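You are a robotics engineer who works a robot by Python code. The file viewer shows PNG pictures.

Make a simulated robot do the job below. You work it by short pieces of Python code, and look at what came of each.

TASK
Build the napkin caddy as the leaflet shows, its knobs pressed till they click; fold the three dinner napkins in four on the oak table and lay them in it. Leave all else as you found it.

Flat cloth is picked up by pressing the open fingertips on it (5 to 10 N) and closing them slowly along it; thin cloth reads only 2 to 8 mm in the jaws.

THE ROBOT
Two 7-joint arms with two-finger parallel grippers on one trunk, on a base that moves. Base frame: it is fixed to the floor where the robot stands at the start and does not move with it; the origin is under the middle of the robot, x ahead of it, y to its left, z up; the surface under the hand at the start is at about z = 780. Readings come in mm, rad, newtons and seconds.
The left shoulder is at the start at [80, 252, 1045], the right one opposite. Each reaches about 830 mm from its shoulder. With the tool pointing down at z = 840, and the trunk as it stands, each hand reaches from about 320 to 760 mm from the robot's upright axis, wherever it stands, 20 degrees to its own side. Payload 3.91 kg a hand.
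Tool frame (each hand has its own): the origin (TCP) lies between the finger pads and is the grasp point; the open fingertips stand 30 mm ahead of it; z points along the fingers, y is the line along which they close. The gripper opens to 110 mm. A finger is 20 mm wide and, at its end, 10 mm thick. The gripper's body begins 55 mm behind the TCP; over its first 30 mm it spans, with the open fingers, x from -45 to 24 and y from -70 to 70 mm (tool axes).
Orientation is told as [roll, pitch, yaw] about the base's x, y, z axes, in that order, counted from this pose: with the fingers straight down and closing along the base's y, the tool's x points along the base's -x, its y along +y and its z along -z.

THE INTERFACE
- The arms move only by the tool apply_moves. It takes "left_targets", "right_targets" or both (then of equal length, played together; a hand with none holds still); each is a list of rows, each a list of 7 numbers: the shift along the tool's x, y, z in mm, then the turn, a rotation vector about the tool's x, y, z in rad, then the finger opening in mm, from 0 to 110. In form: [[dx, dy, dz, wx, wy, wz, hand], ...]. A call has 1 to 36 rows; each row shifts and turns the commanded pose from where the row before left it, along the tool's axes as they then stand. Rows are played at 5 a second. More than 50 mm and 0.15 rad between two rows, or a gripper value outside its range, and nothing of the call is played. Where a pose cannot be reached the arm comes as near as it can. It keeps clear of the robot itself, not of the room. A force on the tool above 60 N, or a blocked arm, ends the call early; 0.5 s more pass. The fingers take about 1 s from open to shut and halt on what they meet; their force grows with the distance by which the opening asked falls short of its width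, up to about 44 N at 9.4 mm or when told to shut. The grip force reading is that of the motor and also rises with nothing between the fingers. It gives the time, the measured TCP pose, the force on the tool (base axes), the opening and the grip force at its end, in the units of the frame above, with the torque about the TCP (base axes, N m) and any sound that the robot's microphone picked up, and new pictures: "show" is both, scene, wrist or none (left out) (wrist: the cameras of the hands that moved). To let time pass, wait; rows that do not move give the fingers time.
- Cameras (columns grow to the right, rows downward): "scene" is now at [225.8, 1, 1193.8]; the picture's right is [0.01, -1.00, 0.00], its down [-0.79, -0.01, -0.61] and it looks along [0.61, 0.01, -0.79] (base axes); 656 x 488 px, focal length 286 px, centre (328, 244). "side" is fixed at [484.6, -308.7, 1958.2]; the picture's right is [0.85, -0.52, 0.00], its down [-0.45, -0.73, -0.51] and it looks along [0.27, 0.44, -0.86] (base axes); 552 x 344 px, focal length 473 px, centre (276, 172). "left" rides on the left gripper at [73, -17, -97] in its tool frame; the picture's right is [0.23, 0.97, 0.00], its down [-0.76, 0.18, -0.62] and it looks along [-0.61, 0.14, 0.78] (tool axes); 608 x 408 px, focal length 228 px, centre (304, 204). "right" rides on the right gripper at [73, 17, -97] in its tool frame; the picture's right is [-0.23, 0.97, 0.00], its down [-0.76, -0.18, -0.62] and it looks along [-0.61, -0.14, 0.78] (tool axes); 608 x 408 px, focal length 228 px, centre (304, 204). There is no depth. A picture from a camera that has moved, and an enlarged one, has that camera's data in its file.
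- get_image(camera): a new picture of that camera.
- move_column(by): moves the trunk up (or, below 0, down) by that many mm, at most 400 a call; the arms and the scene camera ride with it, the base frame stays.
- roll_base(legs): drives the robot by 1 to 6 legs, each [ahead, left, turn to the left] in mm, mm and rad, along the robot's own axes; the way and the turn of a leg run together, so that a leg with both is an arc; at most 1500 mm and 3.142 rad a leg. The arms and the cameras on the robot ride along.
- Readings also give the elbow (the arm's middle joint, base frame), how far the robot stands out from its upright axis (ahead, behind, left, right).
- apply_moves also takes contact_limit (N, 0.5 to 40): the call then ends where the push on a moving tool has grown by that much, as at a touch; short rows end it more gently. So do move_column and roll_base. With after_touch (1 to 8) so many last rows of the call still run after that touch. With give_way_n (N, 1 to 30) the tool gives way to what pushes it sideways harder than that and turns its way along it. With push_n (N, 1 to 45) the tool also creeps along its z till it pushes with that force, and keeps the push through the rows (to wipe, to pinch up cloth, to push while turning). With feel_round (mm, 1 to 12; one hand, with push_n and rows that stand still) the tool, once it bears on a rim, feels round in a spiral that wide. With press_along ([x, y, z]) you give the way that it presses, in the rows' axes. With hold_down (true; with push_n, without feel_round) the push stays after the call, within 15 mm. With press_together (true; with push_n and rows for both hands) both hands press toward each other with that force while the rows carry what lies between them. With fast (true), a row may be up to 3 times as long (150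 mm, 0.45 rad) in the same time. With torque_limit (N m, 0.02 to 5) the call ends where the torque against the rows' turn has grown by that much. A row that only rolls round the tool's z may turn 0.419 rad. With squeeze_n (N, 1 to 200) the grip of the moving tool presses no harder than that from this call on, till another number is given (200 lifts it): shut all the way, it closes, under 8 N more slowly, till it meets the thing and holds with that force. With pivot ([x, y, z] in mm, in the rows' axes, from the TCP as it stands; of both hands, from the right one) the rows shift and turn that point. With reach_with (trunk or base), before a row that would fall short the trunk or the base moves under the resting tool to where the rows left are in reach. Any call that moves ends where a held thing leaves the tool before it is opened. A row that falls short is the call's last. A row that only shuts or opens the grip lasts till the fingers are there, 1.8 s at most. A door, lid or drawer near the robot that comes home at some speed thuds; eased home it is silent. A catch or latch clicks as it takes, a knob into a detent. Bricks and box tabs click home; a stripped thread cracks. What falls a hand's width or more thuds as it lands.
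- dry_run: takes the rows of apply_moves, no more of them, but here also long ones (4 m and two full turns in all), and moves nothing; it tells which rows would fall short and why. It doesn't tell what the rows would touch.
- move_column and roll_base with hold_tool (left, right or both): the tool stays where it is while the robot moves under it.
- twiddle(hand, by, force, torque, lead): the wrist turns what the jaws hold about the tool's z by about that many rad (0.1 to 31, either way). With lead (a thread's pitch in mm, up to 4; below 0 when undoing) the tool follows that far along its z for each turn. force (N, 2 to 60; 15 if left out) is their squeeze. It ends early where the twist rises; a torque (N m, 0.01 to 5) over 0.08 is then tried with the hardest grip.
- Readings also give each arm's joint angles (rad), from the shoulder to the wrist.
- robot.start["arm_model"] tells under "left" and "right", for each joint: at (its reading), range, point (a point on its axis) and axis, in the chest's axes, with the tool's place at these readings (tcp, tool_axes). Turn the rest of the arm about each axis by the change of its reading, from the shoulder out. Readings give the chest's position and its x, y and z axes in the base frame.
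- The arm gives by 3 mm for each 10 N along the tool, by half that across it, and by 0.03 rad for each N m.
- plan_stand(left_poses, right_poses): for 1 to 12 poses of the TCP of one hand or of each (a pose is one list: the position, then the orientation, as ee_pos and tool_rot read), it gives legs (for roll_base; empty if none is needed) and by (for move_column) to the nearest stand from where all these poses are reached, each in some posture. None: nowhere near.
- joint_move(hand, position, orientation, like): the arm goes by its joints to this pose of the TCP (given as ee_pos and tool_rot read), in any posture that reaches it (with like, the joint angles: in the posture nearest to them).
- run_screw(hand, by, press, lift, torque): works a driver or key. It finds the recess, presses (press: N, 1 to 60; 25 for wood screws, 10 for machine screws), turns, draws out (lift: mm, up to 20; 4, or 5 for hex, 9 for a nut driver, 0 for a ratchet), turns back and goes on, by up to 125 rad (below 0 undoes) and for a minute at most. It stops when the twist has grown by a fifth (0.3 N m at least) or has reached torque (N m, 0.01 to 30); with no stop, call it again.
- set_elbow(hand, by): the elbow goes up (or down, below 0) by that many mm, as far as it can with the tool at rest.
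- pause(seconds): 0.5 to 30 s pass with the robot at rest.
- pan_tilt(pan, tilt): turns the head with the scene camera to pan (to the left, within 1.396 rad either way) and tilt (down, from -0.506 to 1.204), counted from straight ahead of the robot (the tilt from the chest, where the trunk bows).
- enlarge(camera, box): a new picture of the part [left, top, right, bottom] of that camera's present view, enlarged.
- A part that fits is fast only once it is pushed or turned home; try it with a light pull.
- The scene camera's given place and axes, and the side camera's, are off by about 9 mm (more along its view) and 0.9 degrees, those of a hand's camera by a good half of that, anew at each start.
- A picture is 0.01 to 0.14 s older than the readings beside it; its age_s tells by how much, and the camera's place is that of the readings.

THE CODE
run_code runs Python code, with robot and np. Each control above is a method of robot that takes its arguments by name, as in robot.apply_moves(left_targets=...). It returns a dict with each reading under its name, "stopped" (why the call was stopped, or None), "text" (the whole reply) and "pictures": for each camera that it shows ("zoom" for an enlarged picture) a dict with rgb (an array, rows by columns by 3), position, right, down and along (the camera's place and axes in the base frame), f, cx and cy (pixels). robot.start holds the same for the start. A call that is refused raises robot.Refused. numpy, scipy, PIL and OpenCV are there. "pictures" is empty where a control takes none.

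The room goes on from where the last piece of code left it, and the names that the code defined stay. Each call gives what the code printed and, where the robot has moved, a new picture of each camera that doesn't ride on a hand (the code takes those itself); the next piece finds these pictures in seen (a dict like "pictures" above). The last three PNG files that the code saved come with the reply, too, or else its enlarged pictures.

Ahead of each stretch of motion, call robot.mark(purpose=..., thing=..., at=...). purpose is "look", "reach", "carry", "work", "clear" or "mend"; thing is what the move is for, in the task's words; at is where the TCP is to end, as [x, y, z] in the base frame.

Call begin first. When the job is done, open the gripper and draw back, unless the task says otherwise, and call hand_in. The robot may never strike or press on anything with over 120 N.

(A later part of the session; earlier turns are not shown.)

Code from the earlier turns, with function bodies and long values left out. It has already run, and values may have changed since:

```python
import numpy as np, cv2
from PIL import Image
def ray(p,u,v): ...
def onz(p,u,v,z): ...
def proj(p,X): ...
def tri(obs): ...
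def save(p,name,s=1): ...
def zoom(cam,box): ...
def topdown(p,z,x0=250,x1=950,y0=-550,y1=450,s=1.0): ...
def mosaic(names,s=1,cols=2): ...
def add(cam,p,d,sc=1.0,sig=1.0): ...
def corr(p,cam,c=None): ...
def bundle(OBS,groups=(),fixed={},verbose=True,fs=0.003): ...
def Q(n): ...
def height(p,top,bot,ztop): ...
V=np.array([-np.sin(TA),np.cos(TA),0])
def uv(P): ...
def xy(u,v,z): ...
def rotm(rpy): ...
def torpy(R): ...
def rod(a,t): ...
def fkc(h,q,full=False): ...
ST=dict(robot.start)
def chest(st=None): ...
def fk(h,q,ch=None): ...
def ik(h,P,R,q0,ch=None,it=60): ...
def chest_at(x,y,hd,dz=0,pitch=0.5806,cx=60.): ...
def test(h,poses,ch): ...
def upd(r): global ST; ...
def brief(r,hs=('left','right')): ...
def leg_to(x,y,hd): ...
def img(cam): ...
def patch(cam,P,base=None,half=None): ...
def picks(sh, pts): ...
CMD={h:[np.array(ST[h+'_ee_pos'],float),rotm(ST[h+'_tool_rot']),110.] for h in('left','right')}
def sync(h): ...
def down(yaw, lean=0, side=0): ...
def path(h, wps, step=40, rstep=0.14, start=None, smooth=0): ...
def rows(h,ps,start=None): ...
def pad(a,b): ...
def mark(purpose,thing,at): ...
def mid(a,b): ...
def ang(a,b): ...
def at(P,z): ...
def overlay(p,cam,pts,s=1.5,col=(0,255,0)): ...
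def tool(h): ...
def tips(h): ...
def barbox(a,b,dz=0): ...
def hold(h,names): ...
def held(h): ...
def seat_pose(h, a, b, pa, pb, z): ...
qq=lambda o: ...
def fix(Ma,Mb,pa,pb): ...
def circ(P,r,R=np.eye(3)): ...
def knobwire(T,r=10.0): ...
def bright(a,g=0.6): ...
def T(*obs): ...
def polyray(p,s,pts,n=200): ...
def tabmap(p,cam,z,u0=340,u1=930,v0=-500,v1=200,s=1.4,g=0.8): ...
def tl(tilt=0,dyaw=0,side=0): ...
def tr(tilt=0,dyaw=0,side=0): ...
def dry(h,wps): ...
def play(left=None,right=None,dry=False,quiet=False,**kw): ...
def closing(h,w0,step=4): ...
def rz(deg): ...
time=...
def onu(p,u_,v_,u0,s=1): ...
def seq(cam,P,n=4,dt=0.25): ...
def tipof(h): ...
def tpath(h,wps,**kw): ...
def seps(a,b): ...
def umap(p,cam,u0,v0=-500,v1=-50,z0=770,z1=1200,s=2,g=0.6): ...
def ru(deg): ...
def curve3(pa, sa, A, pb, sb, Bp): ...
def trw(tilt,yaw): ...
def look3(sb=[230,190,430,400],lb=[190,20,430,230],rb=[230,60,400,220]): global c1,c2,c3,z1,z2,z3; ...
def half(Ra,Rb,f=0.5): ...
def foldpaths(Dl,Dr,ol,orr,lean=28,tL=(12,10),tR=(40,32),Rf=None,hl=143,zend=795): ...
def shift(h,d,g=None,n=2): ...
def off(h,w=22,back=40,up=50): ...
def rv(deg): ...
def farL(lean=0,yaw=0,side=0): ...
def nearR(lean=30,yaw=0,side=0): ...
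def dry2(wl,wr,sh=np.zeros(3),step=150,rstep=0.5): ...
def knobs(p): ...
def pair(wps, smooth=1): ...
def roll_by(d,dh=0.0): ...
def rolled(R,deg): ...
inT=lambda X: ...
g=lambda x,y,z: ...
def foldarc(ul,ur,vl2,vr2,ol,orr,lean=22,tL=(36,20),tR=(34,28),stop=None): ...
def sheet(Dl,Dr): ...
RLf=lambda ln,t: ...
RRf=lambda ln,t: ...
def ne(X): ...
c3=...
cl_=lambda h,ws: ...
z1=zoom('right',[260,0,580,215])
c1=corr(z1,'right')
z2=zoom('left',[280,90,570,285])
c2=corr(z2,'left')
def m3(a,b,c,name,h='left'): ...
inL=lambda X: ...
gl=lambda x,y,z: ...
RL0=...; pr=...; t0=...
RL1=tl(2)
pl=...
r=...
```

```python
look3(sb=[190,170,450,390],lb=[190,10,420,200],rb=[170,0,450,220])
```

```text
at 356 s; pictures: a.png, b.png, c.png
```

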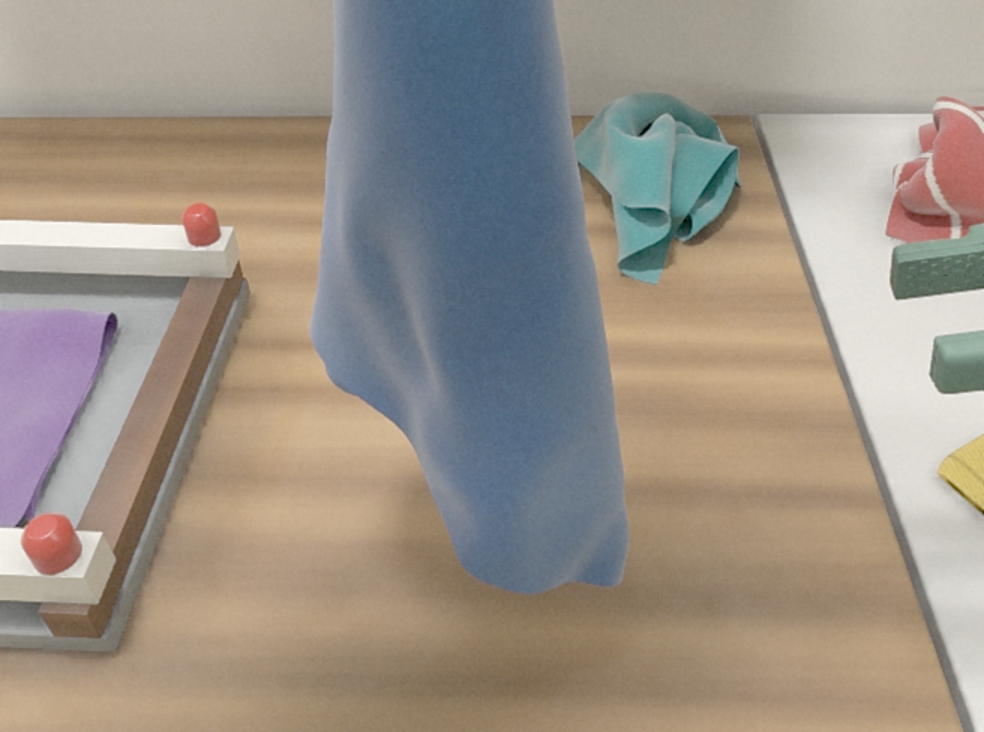

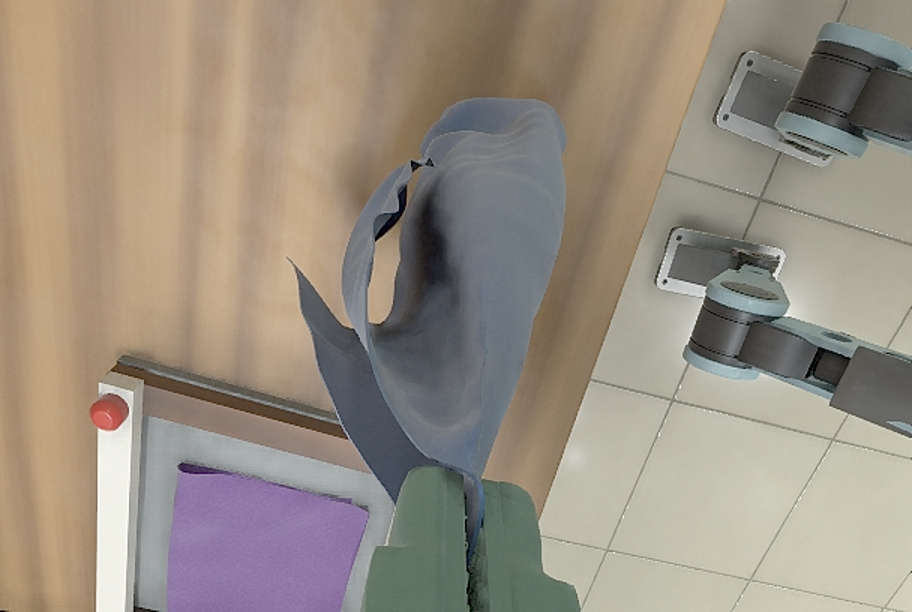

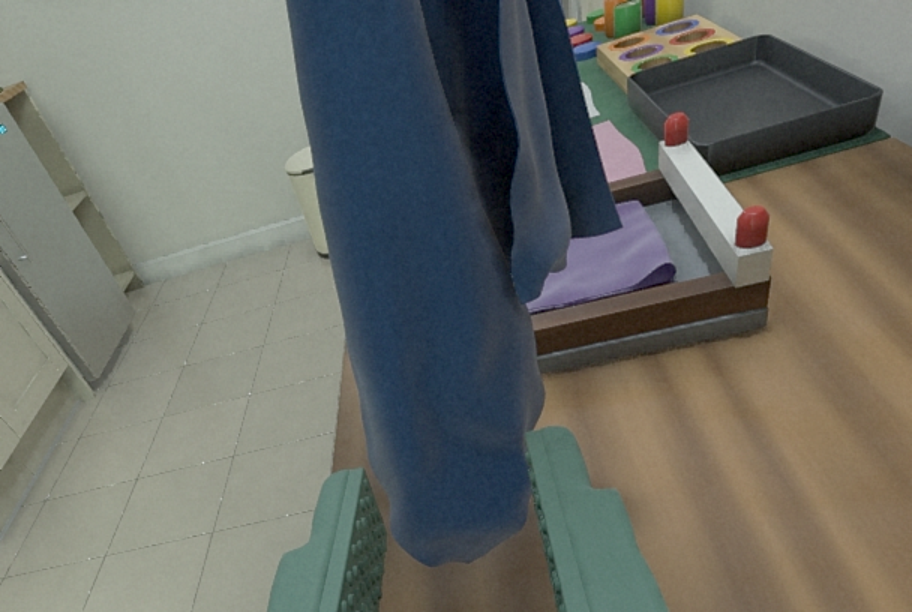

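```python
look3(sb=[260,0,380,90],lb=[255,40,345,100],rb=[290,20,400,130])
z5=zoom('left',[250,30,360,170]); save(bright(z5,0.6),'a.png',2); print(z5['rgb'].shape,z2['rgb'].shape,z1['rgb'].shape)
```

```text
(408, 608, 3) (408, 608, 3) (408, 608, 3)
at 358 s; pictures: b.png, c.png, a.png
```

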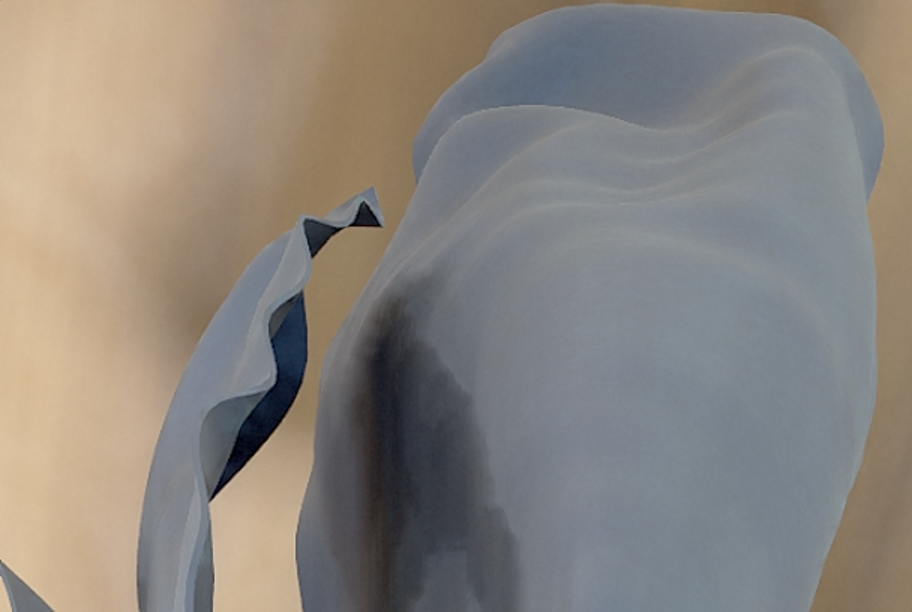

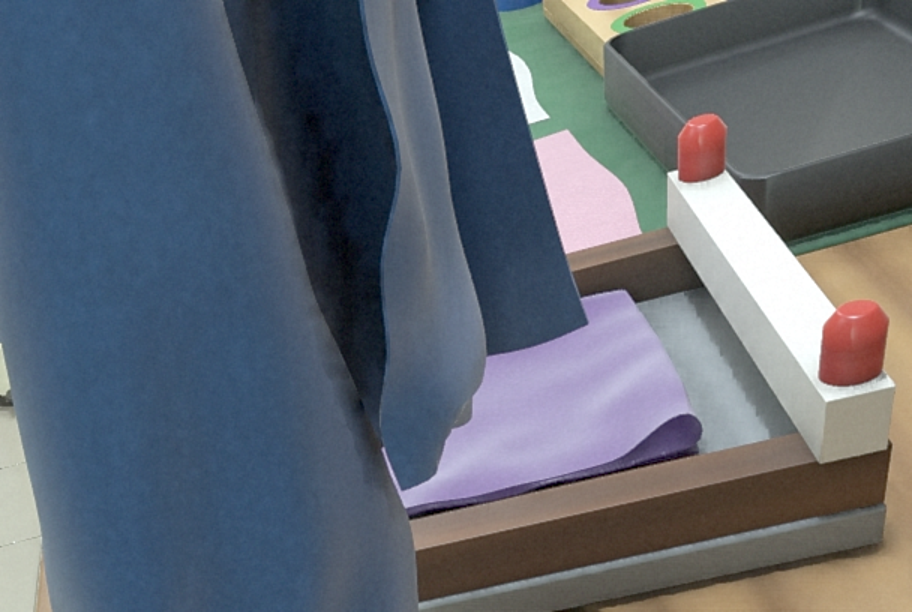

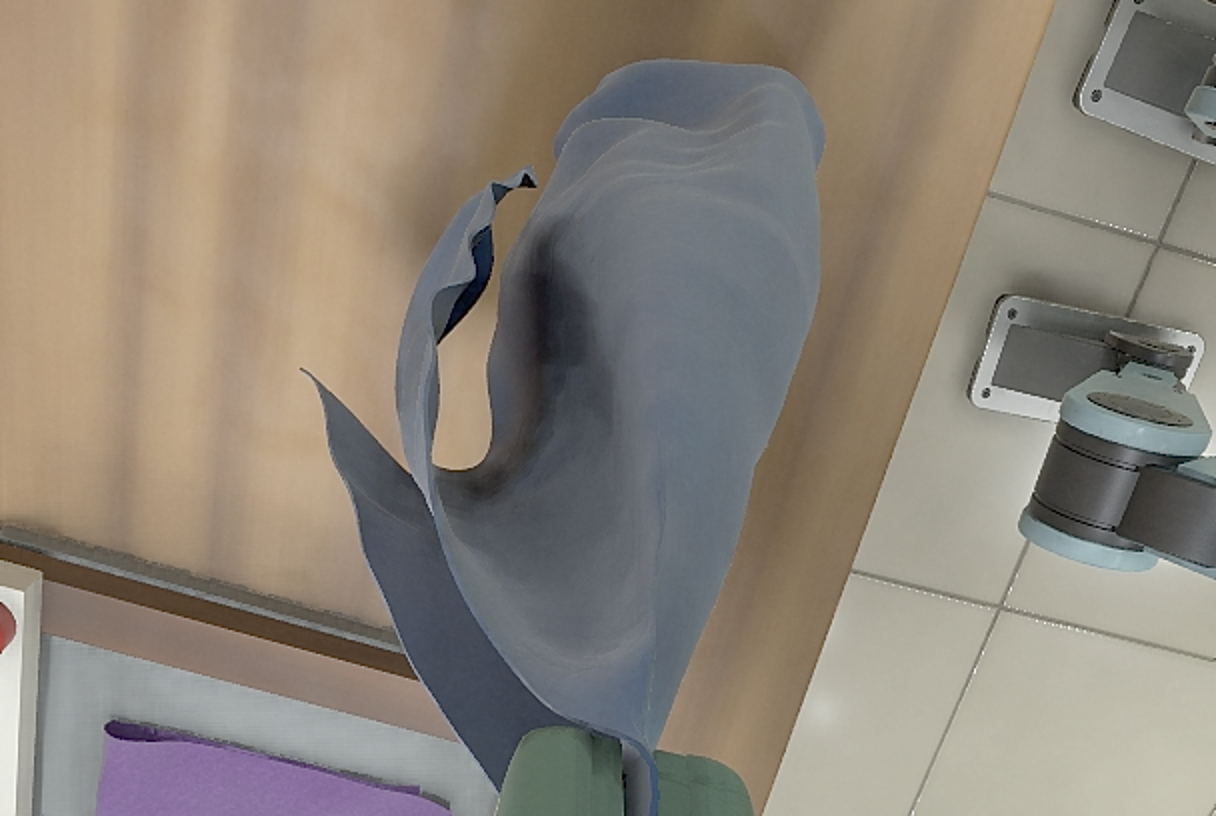

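```python
c5=corr(z5,'left')
K=T((c2,1.5,384,226),(c1,1.5,402,490)); T((c2,1.5,372,188),(c1,1.5,402,490))
print('D'); T((c5,2,301,368),(c1,1.5,588,324))
print('upper');Eu=curve3(c1,1.5,[(381,440),(386,360),(382,260),(398,170),(375,70),(362,0)],c2,1.5,[(384,226),(366,203),(345,226),(303,217),(308,270),(272,320),(272,385),(205,412),(200,480),(208,540),(195,610)])
print('lower');El=curve3(c1,1.5,[(435,475),(450,432),(470,420)],c2,1.5,[(384,226),(372,188),(330,235),(305,290),(307,360),(270,440),(210,500)])
for z in(940,960,980,1000):
    print(z,[uv(onz(c2,x/1.5,y/1.5,z)).round()[:2] for x,y in((460,120),(410,205),(360,300),(322,380),(298,540))])
o_,d_=ray(c1,360/1.5,400/1.5); print([uv(o_+d_*t).round() for t in(230,250,270,290)])
```

```text
[ 522.5 -284.1  937.7] [3.3 3.3]
[ 523.7 -288.2  939.7] [1.9 1.9]
D
[ 573.7 -229.2  936.5] [2.1 2.1]
upper
(381, 440) [ 523. -286.  950.] 0.0
(386, 360) [ 526. -285.  964.] 0.1
(382, 260) [ 528. -283.  980.] 0.0
(398, 170) [ 535. -264.  988.] 0.0
(375, 70) [ 533. -268. 1005.] 0.0
(362, 0) [ 533. -254. 1012.] 0.0
lower
(435, 475) [ 536. -242.  918.] 0.0
(450, 432) [ 540. -241.  926.] 1.6
(470, 420) [ 542. -242.  928.] 4.0
940 [array([ 512., -299.]), array([ 516., -287.]), array([ 521., -274.]), array([ 524., -263.]), array([ 523., -241.])]
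960 [array([ 512., -300.]), array([ 516., -289.]), array([ 521., -277.]), array([ 524., -266.]), array([ 523., -245.])]
980 [array([ 512., -301.]), array([ 516., -291.]), array([ 520., -279.]), array([ 523., -269.]), array([ 523., -249.])]
1000 [array([ 513., -302.]), array([ 516., -292.]), array([ 520., -281.]), array([ 523., -272.]), array([ 522., -253.])]
[array([ 519., -324.,  975.]), array([ 520., -306.,  967.]), array([ 520., -288.,  959.]), array([ 521., -269.,  951.])]
at 358 s; pictures: none, as the robot has not moved
```

```python
def LW(t,df,lean=0): return rolled(ru(lean)@rz(-180)@tl(-t),-df)
def seq(wps,h='left'):
    ps=tpath(h,[(P,R,0) for P,R in wps],step=250,rstep=0.6); 
    r=robot.dry_run(**{h+'_targets':rows(h,ps)}); return len(ps),r['text'][:260]
pre=[(xy(480,-180,1150),rz(-80)@tl(0))]
print(uv(LW(35,30)[:,0]).round(2),uv(LW(35,30)[:,2]).round(2))
for t,ln in((35,0),(35,20),(20,20),(45,25)):
  for nm,P in(('spread',xy(470,-146,1105)),('edge',xy(345,-146,1045)),('end',xy(668,-146,870)),('top',xy(580,-146,890)),('fin',xy(462,-146,803))):
    for df in(0,15,30,45,60,75):
        n,tx=seq(pre+[(xy(500,-146,1050),LW(t,70,ln)),(P,LW(t,df,ln))])
        if 'every row' in tx: print(t,ln,nm,'deficit',df); break
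    else: print(t,ln,nm,tx)
```

```text
[-0.5   0.71 -0.5 ] [ 0.   -0.57 -0.82]
35 0 spread deficit 30
35 0 edge deficit 0
35 0 end deficit 75
35 0 top deficit 60
35 0 fin deficit 45
35 20 spread deficit 30
35 20 edge deficit 15
35 20 end deficit 75
35 20 top deficit 60
35 20 fin deficit 30
20 20 spread deficit 30
20 20 edge deficit 0
20 20 end deficit 60
20 20 top deficit 45
20 20 fin deficit 0
45 25 spread deficit 45
45 25 edge left hand would fall short: row 6 (row 6: joint 4 at its end (1 is at the shoulder); short by 18.0 mm and 0.017 rad; the last pose is in reach with the trunk moved by -50.0 mm; with reach_with the robot looks for a place from which the rows are in reach)
45 25 end deficit 75
45 25 top deficit 75
45 25 fin deficit 45
at 358 s; pictures: scene, side
```

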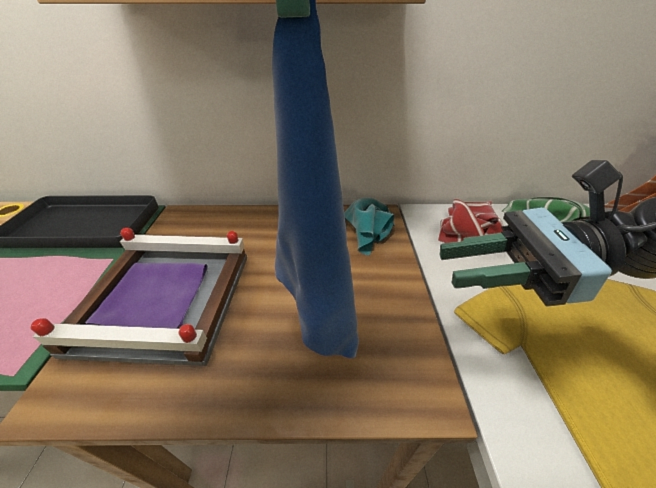

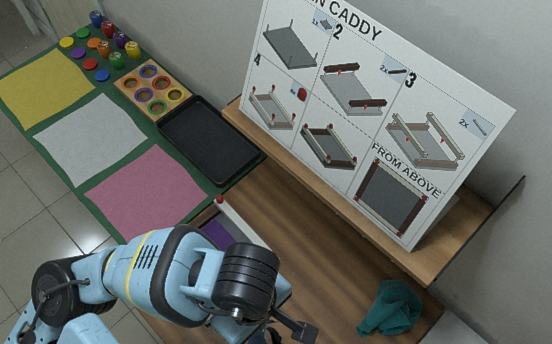

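```python
upd(robot.pause(seconds=8))
look3(sb=[190,170,450,390],lb=[240,30,380,170],rb=[270,10,420,140])
```

```text
at 366 s; pictures: scene, side, a.png, b.png, c.png
```

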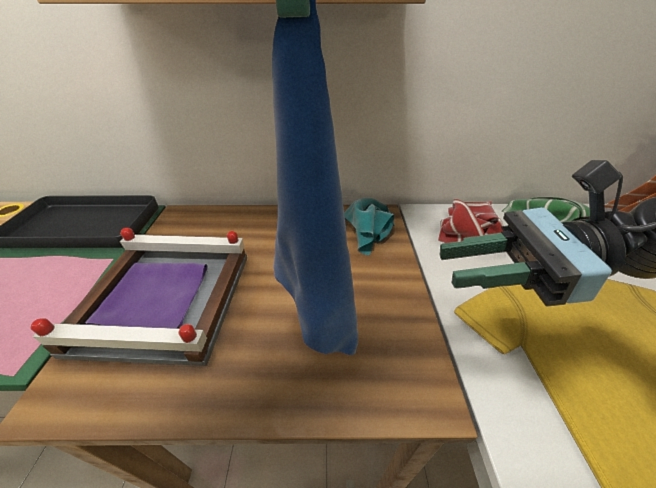

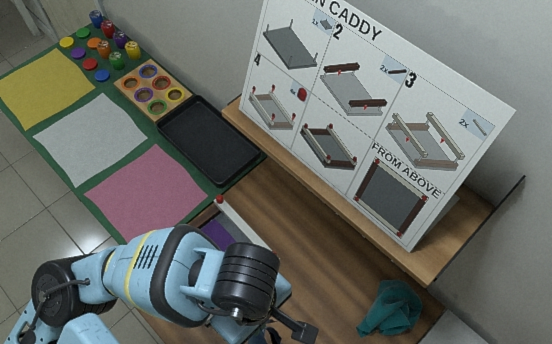

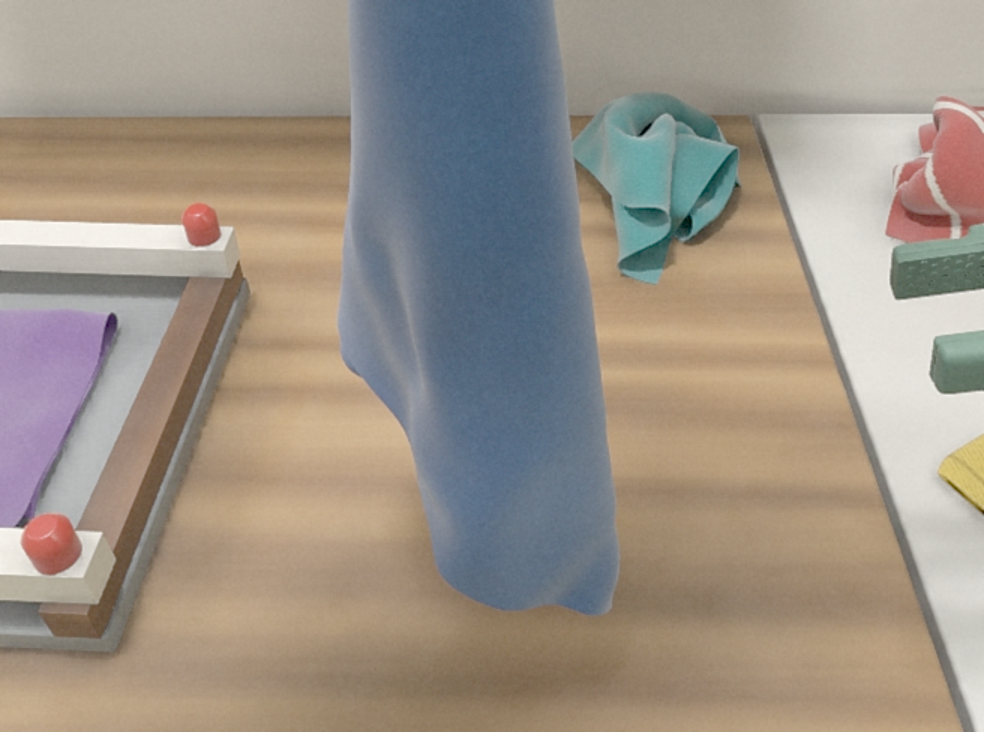

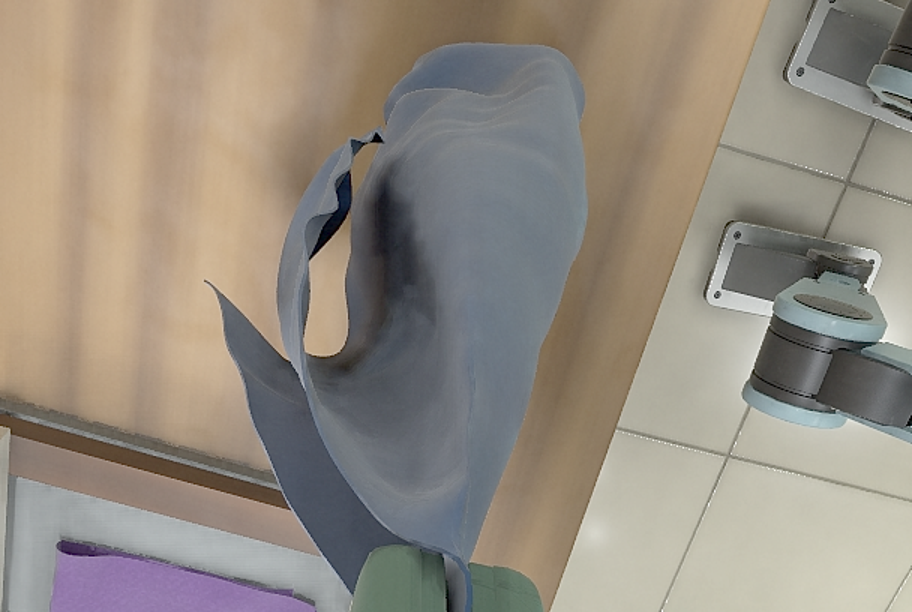

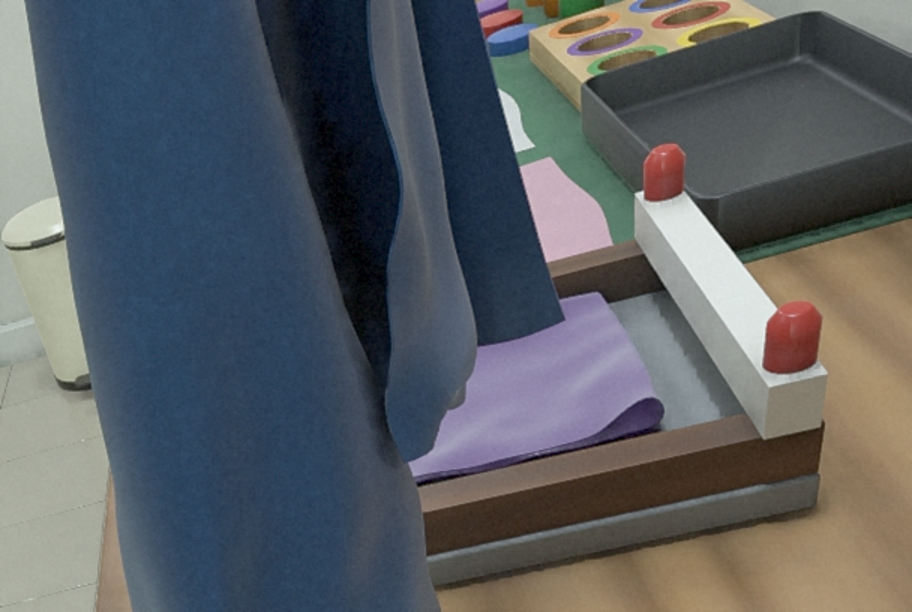

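```python
K=T((c2,1.5,205,281),(c1,1.5,564,320))
print('upper');Eu=curve3(c1,1.5,[(548,270),(530,200),(505,110),(478,5)],c2,1.5,[(205,281),(218,300),(228,350),(250,420),(290,510),(350,595)])
print('lower');El=curve3(c1,1.5,[(540,331),(510,341),(480,346)],c2,1.5,[(205,281),(225,298),(255,330),(290,362)])
xs=[]
for k in range(10):
    p=img('scene'); a=p['rgb'].astype(int); m=(a[...,2]>a[...,0]+25); m[:300]=False; m[:,:260]=False; m[:,380:]=False
    ys,xx=np.nonzero(m); xs.append((round(xx.mean(),1),ys.max())); time.sleep(0.08)
print(xs)
```

```text
[ 573.1 -227.6  936.4] [2.1 2.1]
upper
(548, 270) [ 570. -231.  951.] 0.8
(530, 200) [ 566. -235.  970.] 0.1
(505, 110) [ 561. -238.  990.] 0.0
(478, 5) [ 557. -241. 1011.] 0.0
lower
(540, 331) [ 569. -226.  935.] 0.0
(510, 341) [ 562. -221.  932.] 0.0
(480, 346) [ 554. -215.  930.] 0.0
[(np.float64(326.9), np.int64(352)), (np.float64(326.9), np.int64(352)), (np.float64(326.9), np.int64(352)), (np.float64(326.9), np.int64(352)), (np.float64(326.9), np.int64(352)), (np.float64(326.9), np.int64(352)), (np.float64(326.7), np.int64(352)), (np.float64(326.9), np.int64(352)), (np.float64(326.8), np.int64(352)), (np.float64(326.9), np.int64(352))]
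at 366 s; pictures: none, as the robot has not moved
```

```python
Gt=xy(480,-250,1203); RL2=rz(-72)@CMD['left'][1]; Kp=Gt+rz(-72)@(K-tipof('left')); print(uv(Kp))
nK=rz(-72)@xy(-0.44,-0.82,-0.29); RR2=rz(-10)@tr(98)
sg=max((-14,14),key=lambda d:abs(rolled(RR2,d)[:,1]@nK)); RR2=rolled(RR2,sg); print(sg,RR2[:,1]@nK)
pl=tpath('left',[(Gt,RL2,0,-13)],smooth=1); pr=tpath('right',[(Kp-45*RR2[:,2],RR2,36,-13)],smooth=1)
r=play(pl,pr,dry=True)
if 'every row' in r['text']:
    mark('reach','second corner of the blue dinner napkin',pr[-1][0]); r=play(pl,pr); upd(robot.pause(seconds=5))
    look3(sb=[310,210,470,330],lb=[190,40,370,160],rb=[230,70,400,184])
```

```text
[ 527.353 -316.751  936.357]
-14 -0.9725356202437492
13 rows every row is in reach
t 369.0 stopped: None
left [526.1, -143.2, 1229.7] [0.007, 0.04, 0.532] F [0.4, -0.1, -0.7] T [0.0, 0.07, 0.03] w 1.7 gf 43.6 q [ 2.91  0.07 -1.6   0.96 -0.88  2.02 -1.78]
right [587.1, -271.5, 922.8] [2.103, 1.307, 0.56] F [-0.2, -0.2, 0.5] T [-0.06, 0.0, -0.03] w 36.0 gf 0.1 q [ 1.26  0.9  -0.87  1.89 -0.41  0.62 -1.82]
{"left joints allow a turn about the tool's z of": [1.222, -4.712], "right joints allow a turn about the tool's z of": [5.934, -1.745]}
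at 374 s; pictures: scene, side, a.png, b.png, c.png
```

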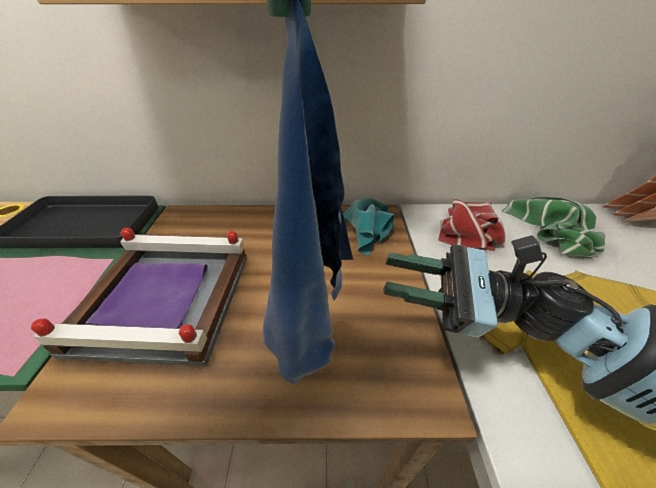

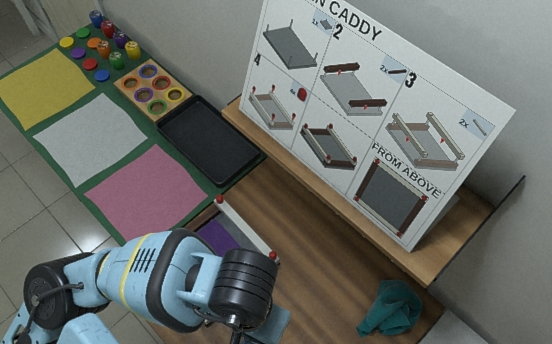

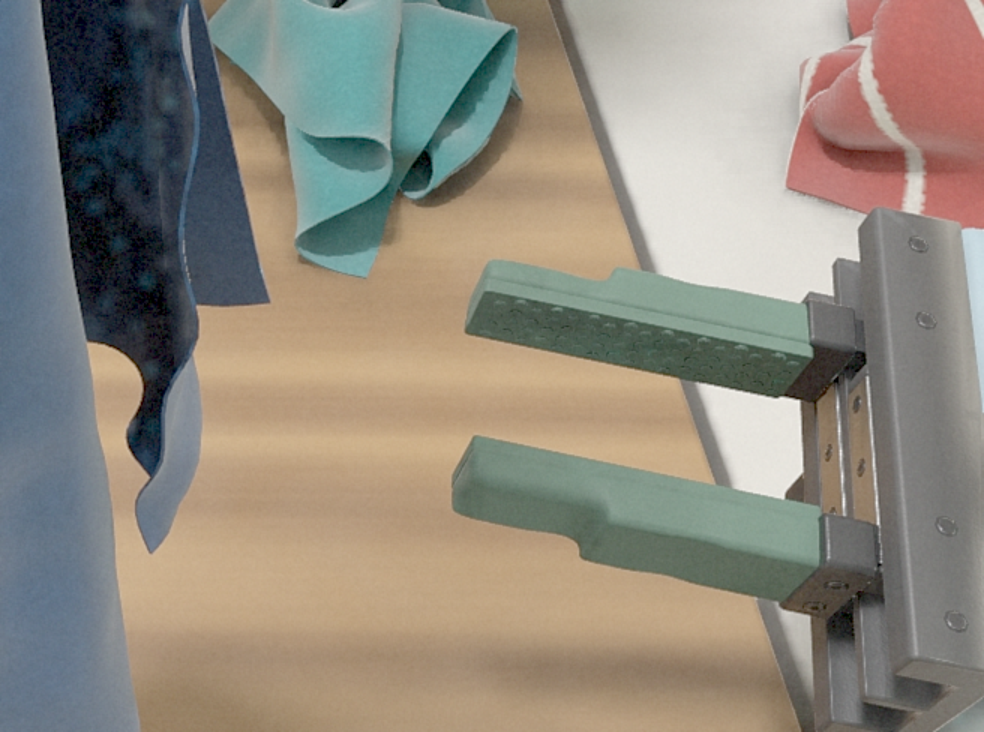

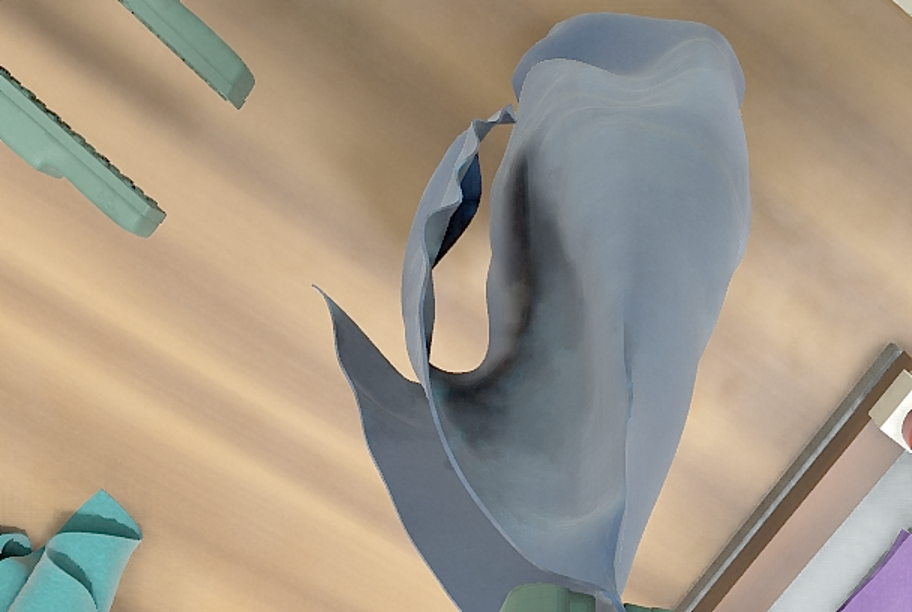

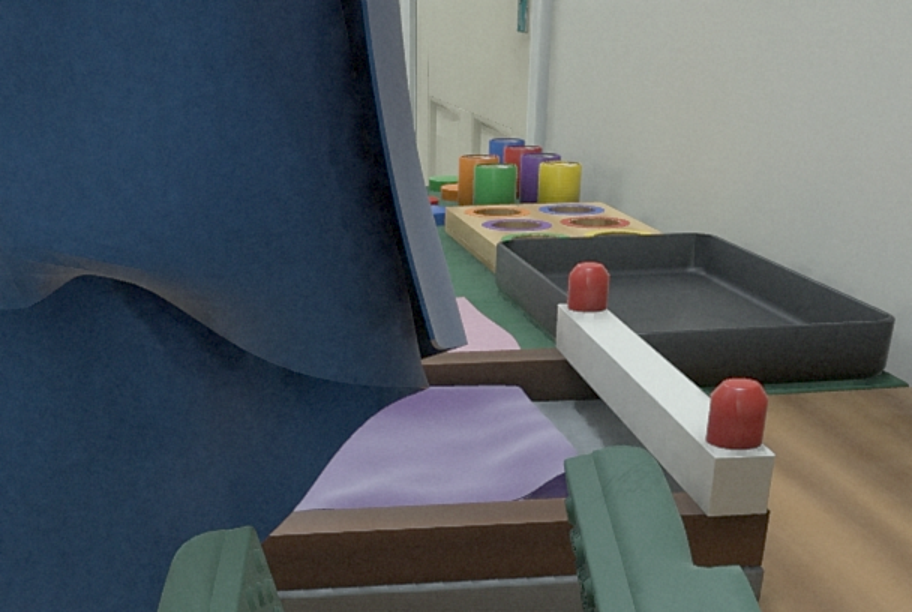

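```python
Pr,Rr_=tool('right')
m3((270,302),(312,286),(437,350),'tip','right')
m3((474,437),(240,110),(253,527),'near up','right'); m3((487,290),(166,215),(565,460),'far up','right'); m3((465,333),None,None,'','right')
Eu=curve3(c3,1.5,[(255,240),(238,170),(222,90)],c1,1.5,[(437,350),(415,280),(395,200),(378,110),(365,0)]); print([inT(x) for x in Eu])
El=curve3(c3,1.5,[(240,305),(200,305)],c2,1.5,[(312,286),(335,305),(370,345),(405,378)]); print([inT(x) for x in El])
print('B flap',[inT(onz(c2,x/1.5,y/1.5,935)) for x,y in((403,290),(405,340),(425,390))])
```

```text
tip sl[ 7.9  2.  51.2]e1.4 sr[-0.4  8.8 52.3]e1.3 lr[ 1.4  6.3 49.1]e3.8
near up sl[  7.7 -21.1   5.9]e0.9 sr[  1.9 -16.1   4.2]e1.4 lr[  1.6 -18.4   6. ]e3.0
far up sl[10.4 15.2  6.3]e0.9 sr[ 1.8 23.4  3.7]e1.7 lr[ 1.9 20.3  5. ]e4.5

(255, 240) [ 535. -305.  956.] 0.0
(238, 170) [ 532. -301.  978.] 0.0
(222, 90) [ 536. -296.  988.] 6.6
[array([20.9,  8.3, 59.1]), array([42.7,  9.5, 66.4]), array([50.4, 14.8, 72.3])]
(240, 305) [ 533. -303.  938.] 0.0
(200, 305) [ 537. -294.  934.] 0.0
[array([ 3.7,  2.2, 58.9]), array([-1.9,  3.6, 67.6])]
B flap [array([  3. , -15.2,  70.4]), array([-0.8, -4.4, 79.5]), array([-4.4,  3.2, 93.3])]
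at 374 s; pictures: none, as the robot has not moved
```

```python
P,R=tool('right'); g=lambda x,y,z:P+R@np.array([x,y,z])
pr=path('right',[(g(9,8,34),None,28,-2),(g(10,8,65),None,28,-2),(None,None,28,-1)])
mark('reach','second corner of the blue dinner napkin',pr[-1][0]); r=play(None,pr)
look3(sb=[310,220,420,302],lb=[200,60,330,147],rb=[250,120,390,214])
```

```text
t 375.4 stopped: None
right [592.2, -207.0, 938.4] [2.094, 1.3, 0.553] F [-0.2, 0.1, 0.6] T [-0.08, 0.0, -0.03] w 27.9 gf 0.0 q [ 1.4   0.75 -0.98  1.84 -0.51  0.5  -1.72]
{"right joints allow a turn about the tool's z of": [6.109, -1.745]}
at 375 s; pictures: scene, side, a.png, b.png, c.png
```

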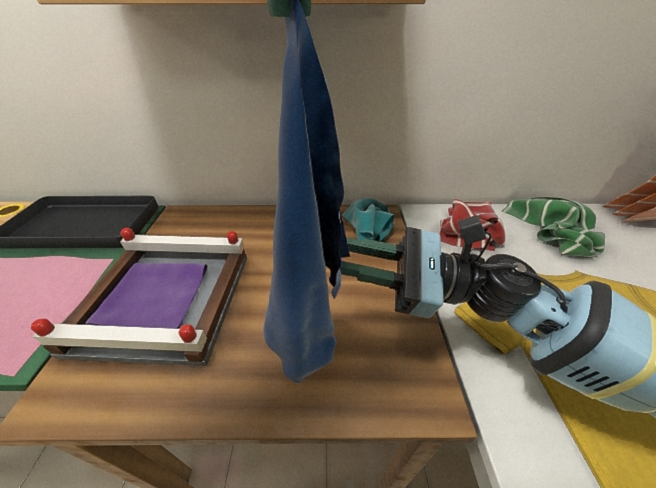

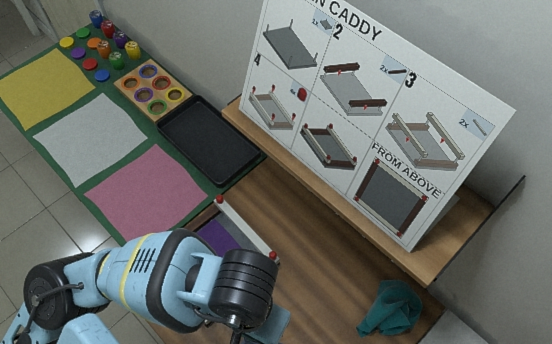

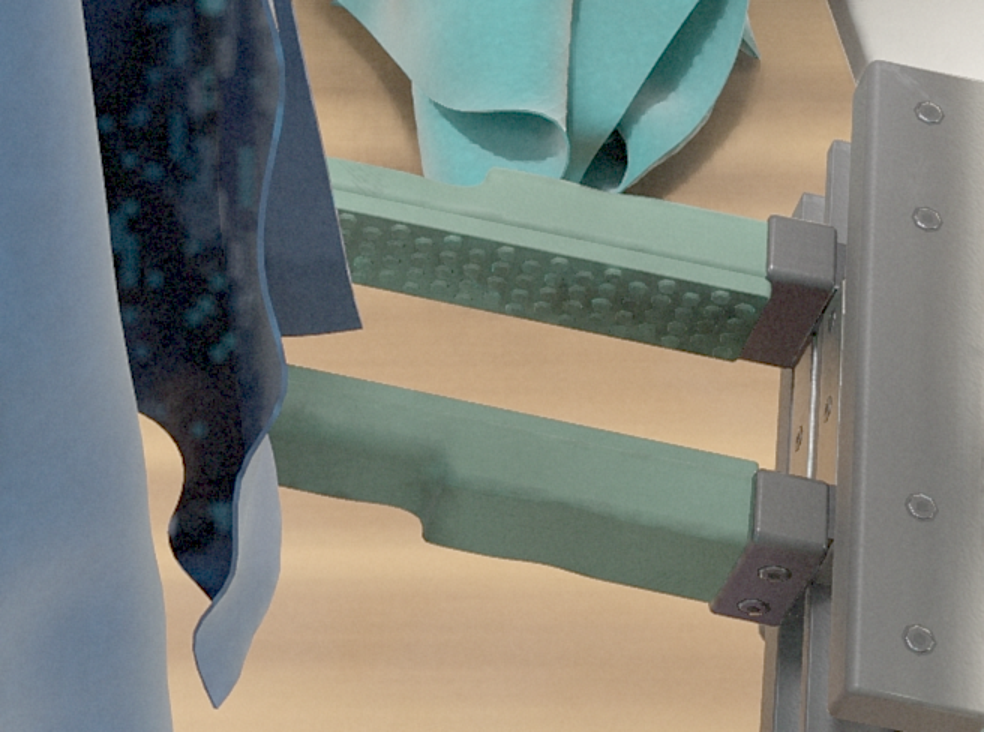

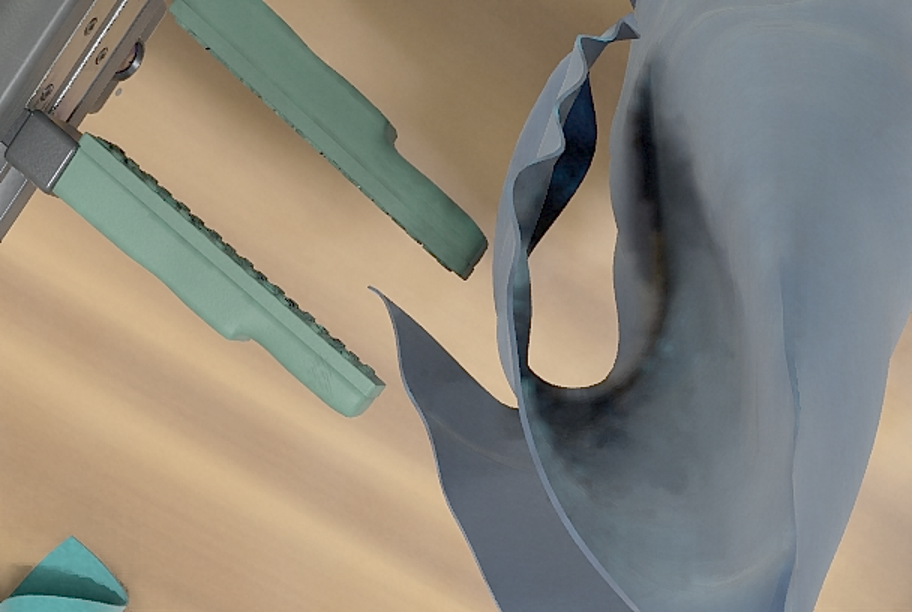

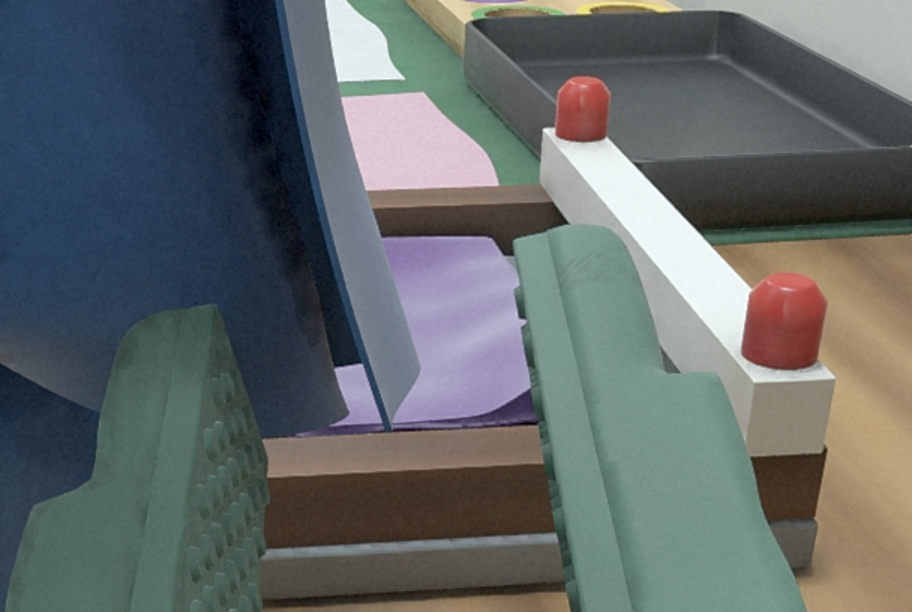

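```python
pr=path('right',[(g(10,8,67),None,14,-1),(None,None,0,-2)]); r=play(None,pr)
a,b=tipof('left'),tipof('right'); print(uv(a),uv(b),np.linalg.norm(a-b))
RL0,RR0=CMD['left'][1],CMD['right'][1]; RL1,RR1=LW(36,36),tr(26)
vl,vr=-148,-404
pl=tpath('left',[(xy(470,-200,1165),half(RL0,RL1,0.5),0,-7),(xy(465,vl,1105),RL1,0,-7)],smooth=1)
pr=tpath('right',[(xy(510,-370,1005),half(RR0,RR1,0.5),0,-7),(xy(465,vr,1108),RR1,0,-7)],smooth=1)
print(seps(pl,pr)); r=play(pl,pr,dry=True)
if 'every row' in r['text'] and ST['right_grip_width']>1:
    mark('work','blue dinner napkin',pr[-1][0])
    r=play(pl,pr); time.sleep(2)
    s0=img('scene'); save(bright(s0,0.6),'a.png',1.6)
    z3=zoom('scene',[120,120,270,232]); save(bright(z3,0.5),'b.png',1.3); z2=img('left'); save(bright(z2,0.6),'c.png',1.3)
```

```text
t 376.2 stopped: None
right [592.8, -204.6, 938.4] [2.094, 1.302, 0.551] F [-0.1, -0.2, 0.3] T [-0.04, 0.0, -0.01] w 1.7 gf 43.8 q [ 1.4   0.74 -0.98  1.84 -0.52  0.5  -1.72]
{'left_mean force': [0.4, -0.31, -0.65], 'right_mean force': [-0.13, -0.21, 0.44], "right joints allow a turn about the tool's z of": [6.109, -1.745]}
[ 480. -250. 1203.] [ 538.471 -296.816  946.75 ] 266.9735668978164
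[257. 249. 242. 238. 235. 235. 234. 230. 227. 227. 230. 236. 245. 256.]
14 rows every row is in reach
t 379.6 stopped: None
left [483.6, -29.8, 1126.3] [-0.405, -0.49, -0.625] F [0.3, -0.4, -0.6] T [-0.04, 0.05, -0.01] w 1.7 gf 44.2 q [ 2.45  0.83 -1.23  1.79 -0.94  1.49 -2.93]
right [547.3, -307.6, 1132.2] [-0.012, 0.452, -1.36] F [0.2, 0.4, 0.1] T [-0.05, -0.01, 0.0] w 1.7 gf 44.4 q [ 2.69  0.76 -1.5   1.73 -0.87  1.53 -0.46]
{"left joints allow a turn about the tool's z of": [0.175, -6.109], "right joints allow a turn about the tool's z of": [3.491, -2.793]}
at 382 s; pictures: scene, side, a.png, b.png, c.png
```

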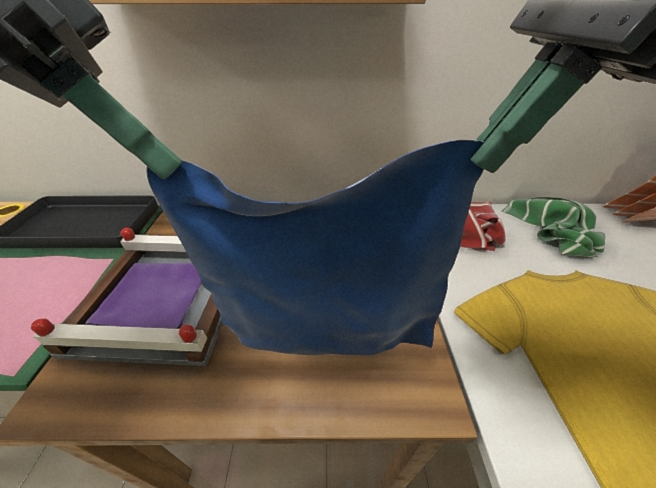

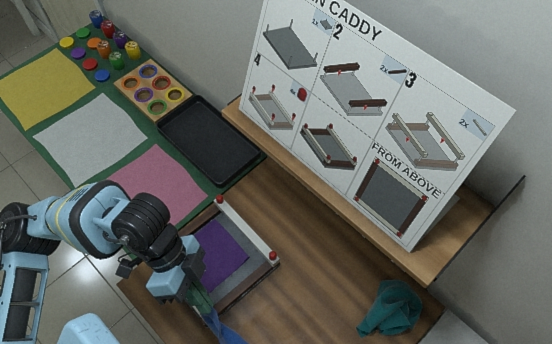

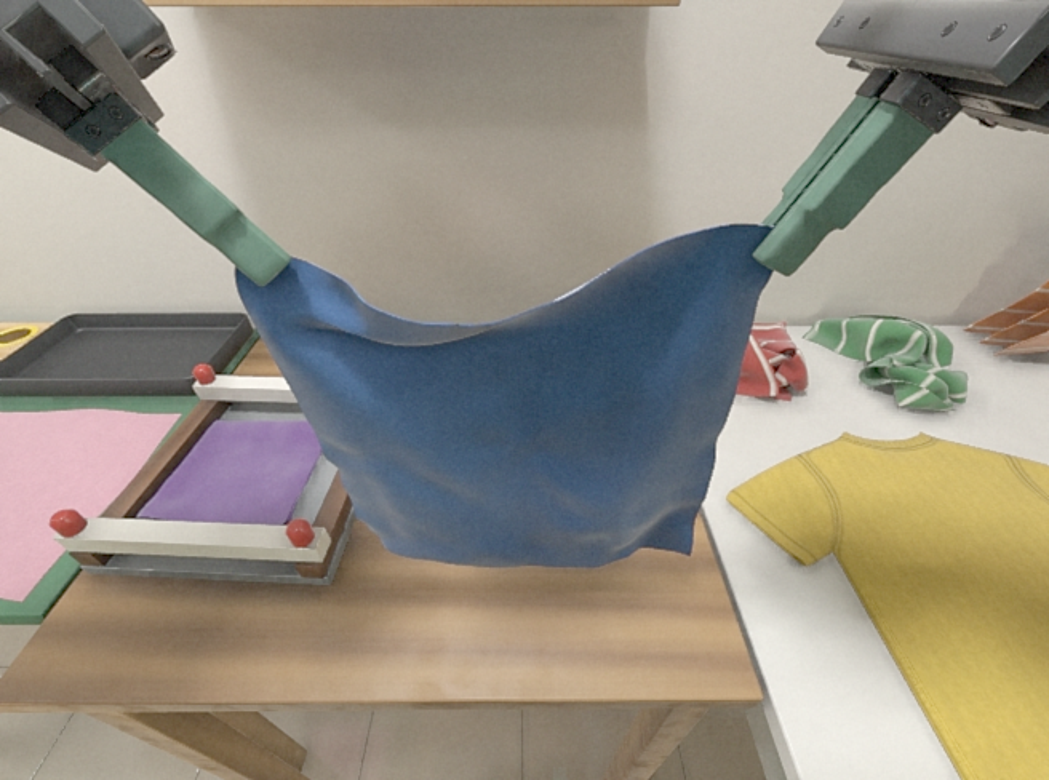

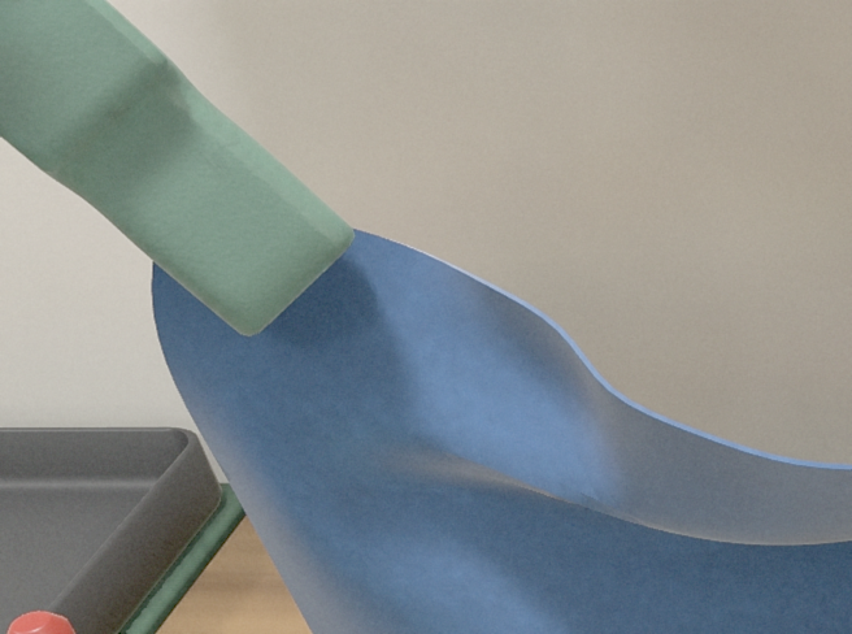

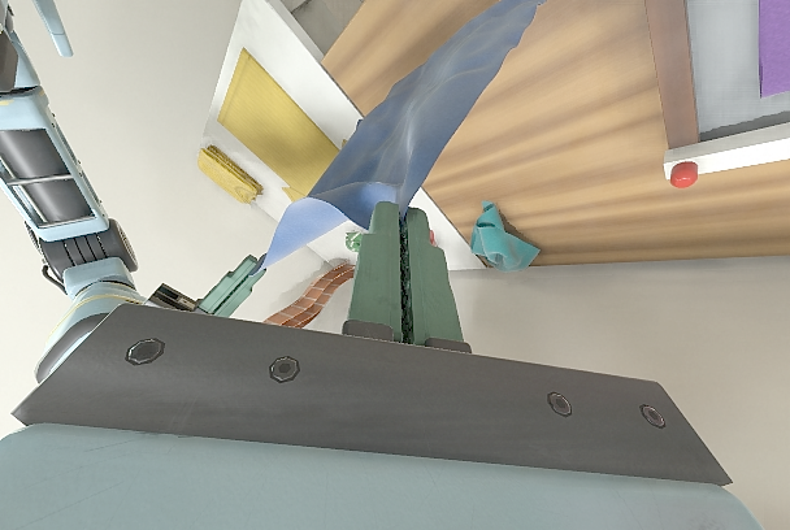

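```python
vl,vr=-138,-403
prof=[(400,1112,3),(345,1085,2),(340,1040,2),(400,1003,3),(540,918,6),(668,872,7)]
dfs=[34,32,32,36,58,76]
pl=tpath('left',[(xy(u,vl,z),LW(34,d),0,-n) for (u,z,n),d in zip(prof,dfs)],smooth=2)
pr=tpath('right',[(xy(u+3,vr,z+2),tr(26),0,-n) for u,z,n in prof],smooth=2)
print(seps(pl,pr)); r=play(pl,pr,dry=True)
if 'every row' in r['text']:
    mark('work','blue dinner napkin',pr[-1][0])
    r=play(pl,pr)
    z3=zoom('scene',[190,190,490,413]); c3=corr(z3,'scene'); save(bright(z3,0.6),'a.png',1.5)
    Image.fromarray(tabmap(z3,'scene',785,380,760,-480,-60,s=2)).save('b.png')
    z4=patch('side',tipof('left'),half=35); save(bright(z4,0.6),'c.png',1.4)
```

```text
[259. 262. 264. 265. 265. 265. 265. 265. 265. 265. 265. 265. 265. 265. 265. 265. 265. 265. 265. 265. 265. 265. 265.]
23 rows every row is in reach
t 386.7 stopped: None
left [678.9, 22.9, 893.5] [-0.579, -0.129, 0.005] F [0.4, -0.7, -0.7] T [0.01, 0.02, -0.08] w 1.7 gf 44.0 q [ 2.11  0.52 -1.48  1.06 -1.12  1.34 -2.9 ]
right [745.6, -263.2, 896.1] [-0.012, 0.45, -1.356] F [0.1, 0.5, 0.2] T [-0.06, -0.02, 0.0] w 1.7 gf 44.1 q [ 2.17  0.44 -1.53  1.02 -1.2   1.39 -1.02]
{"left joints allow a turn about the tool's z of": [0.0, -6.283], "right joints allow a turn about the tool's z of": [4.189, -1.92]}
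at 387 s; pictures: scene, side, a.png, b.png, c.png
```

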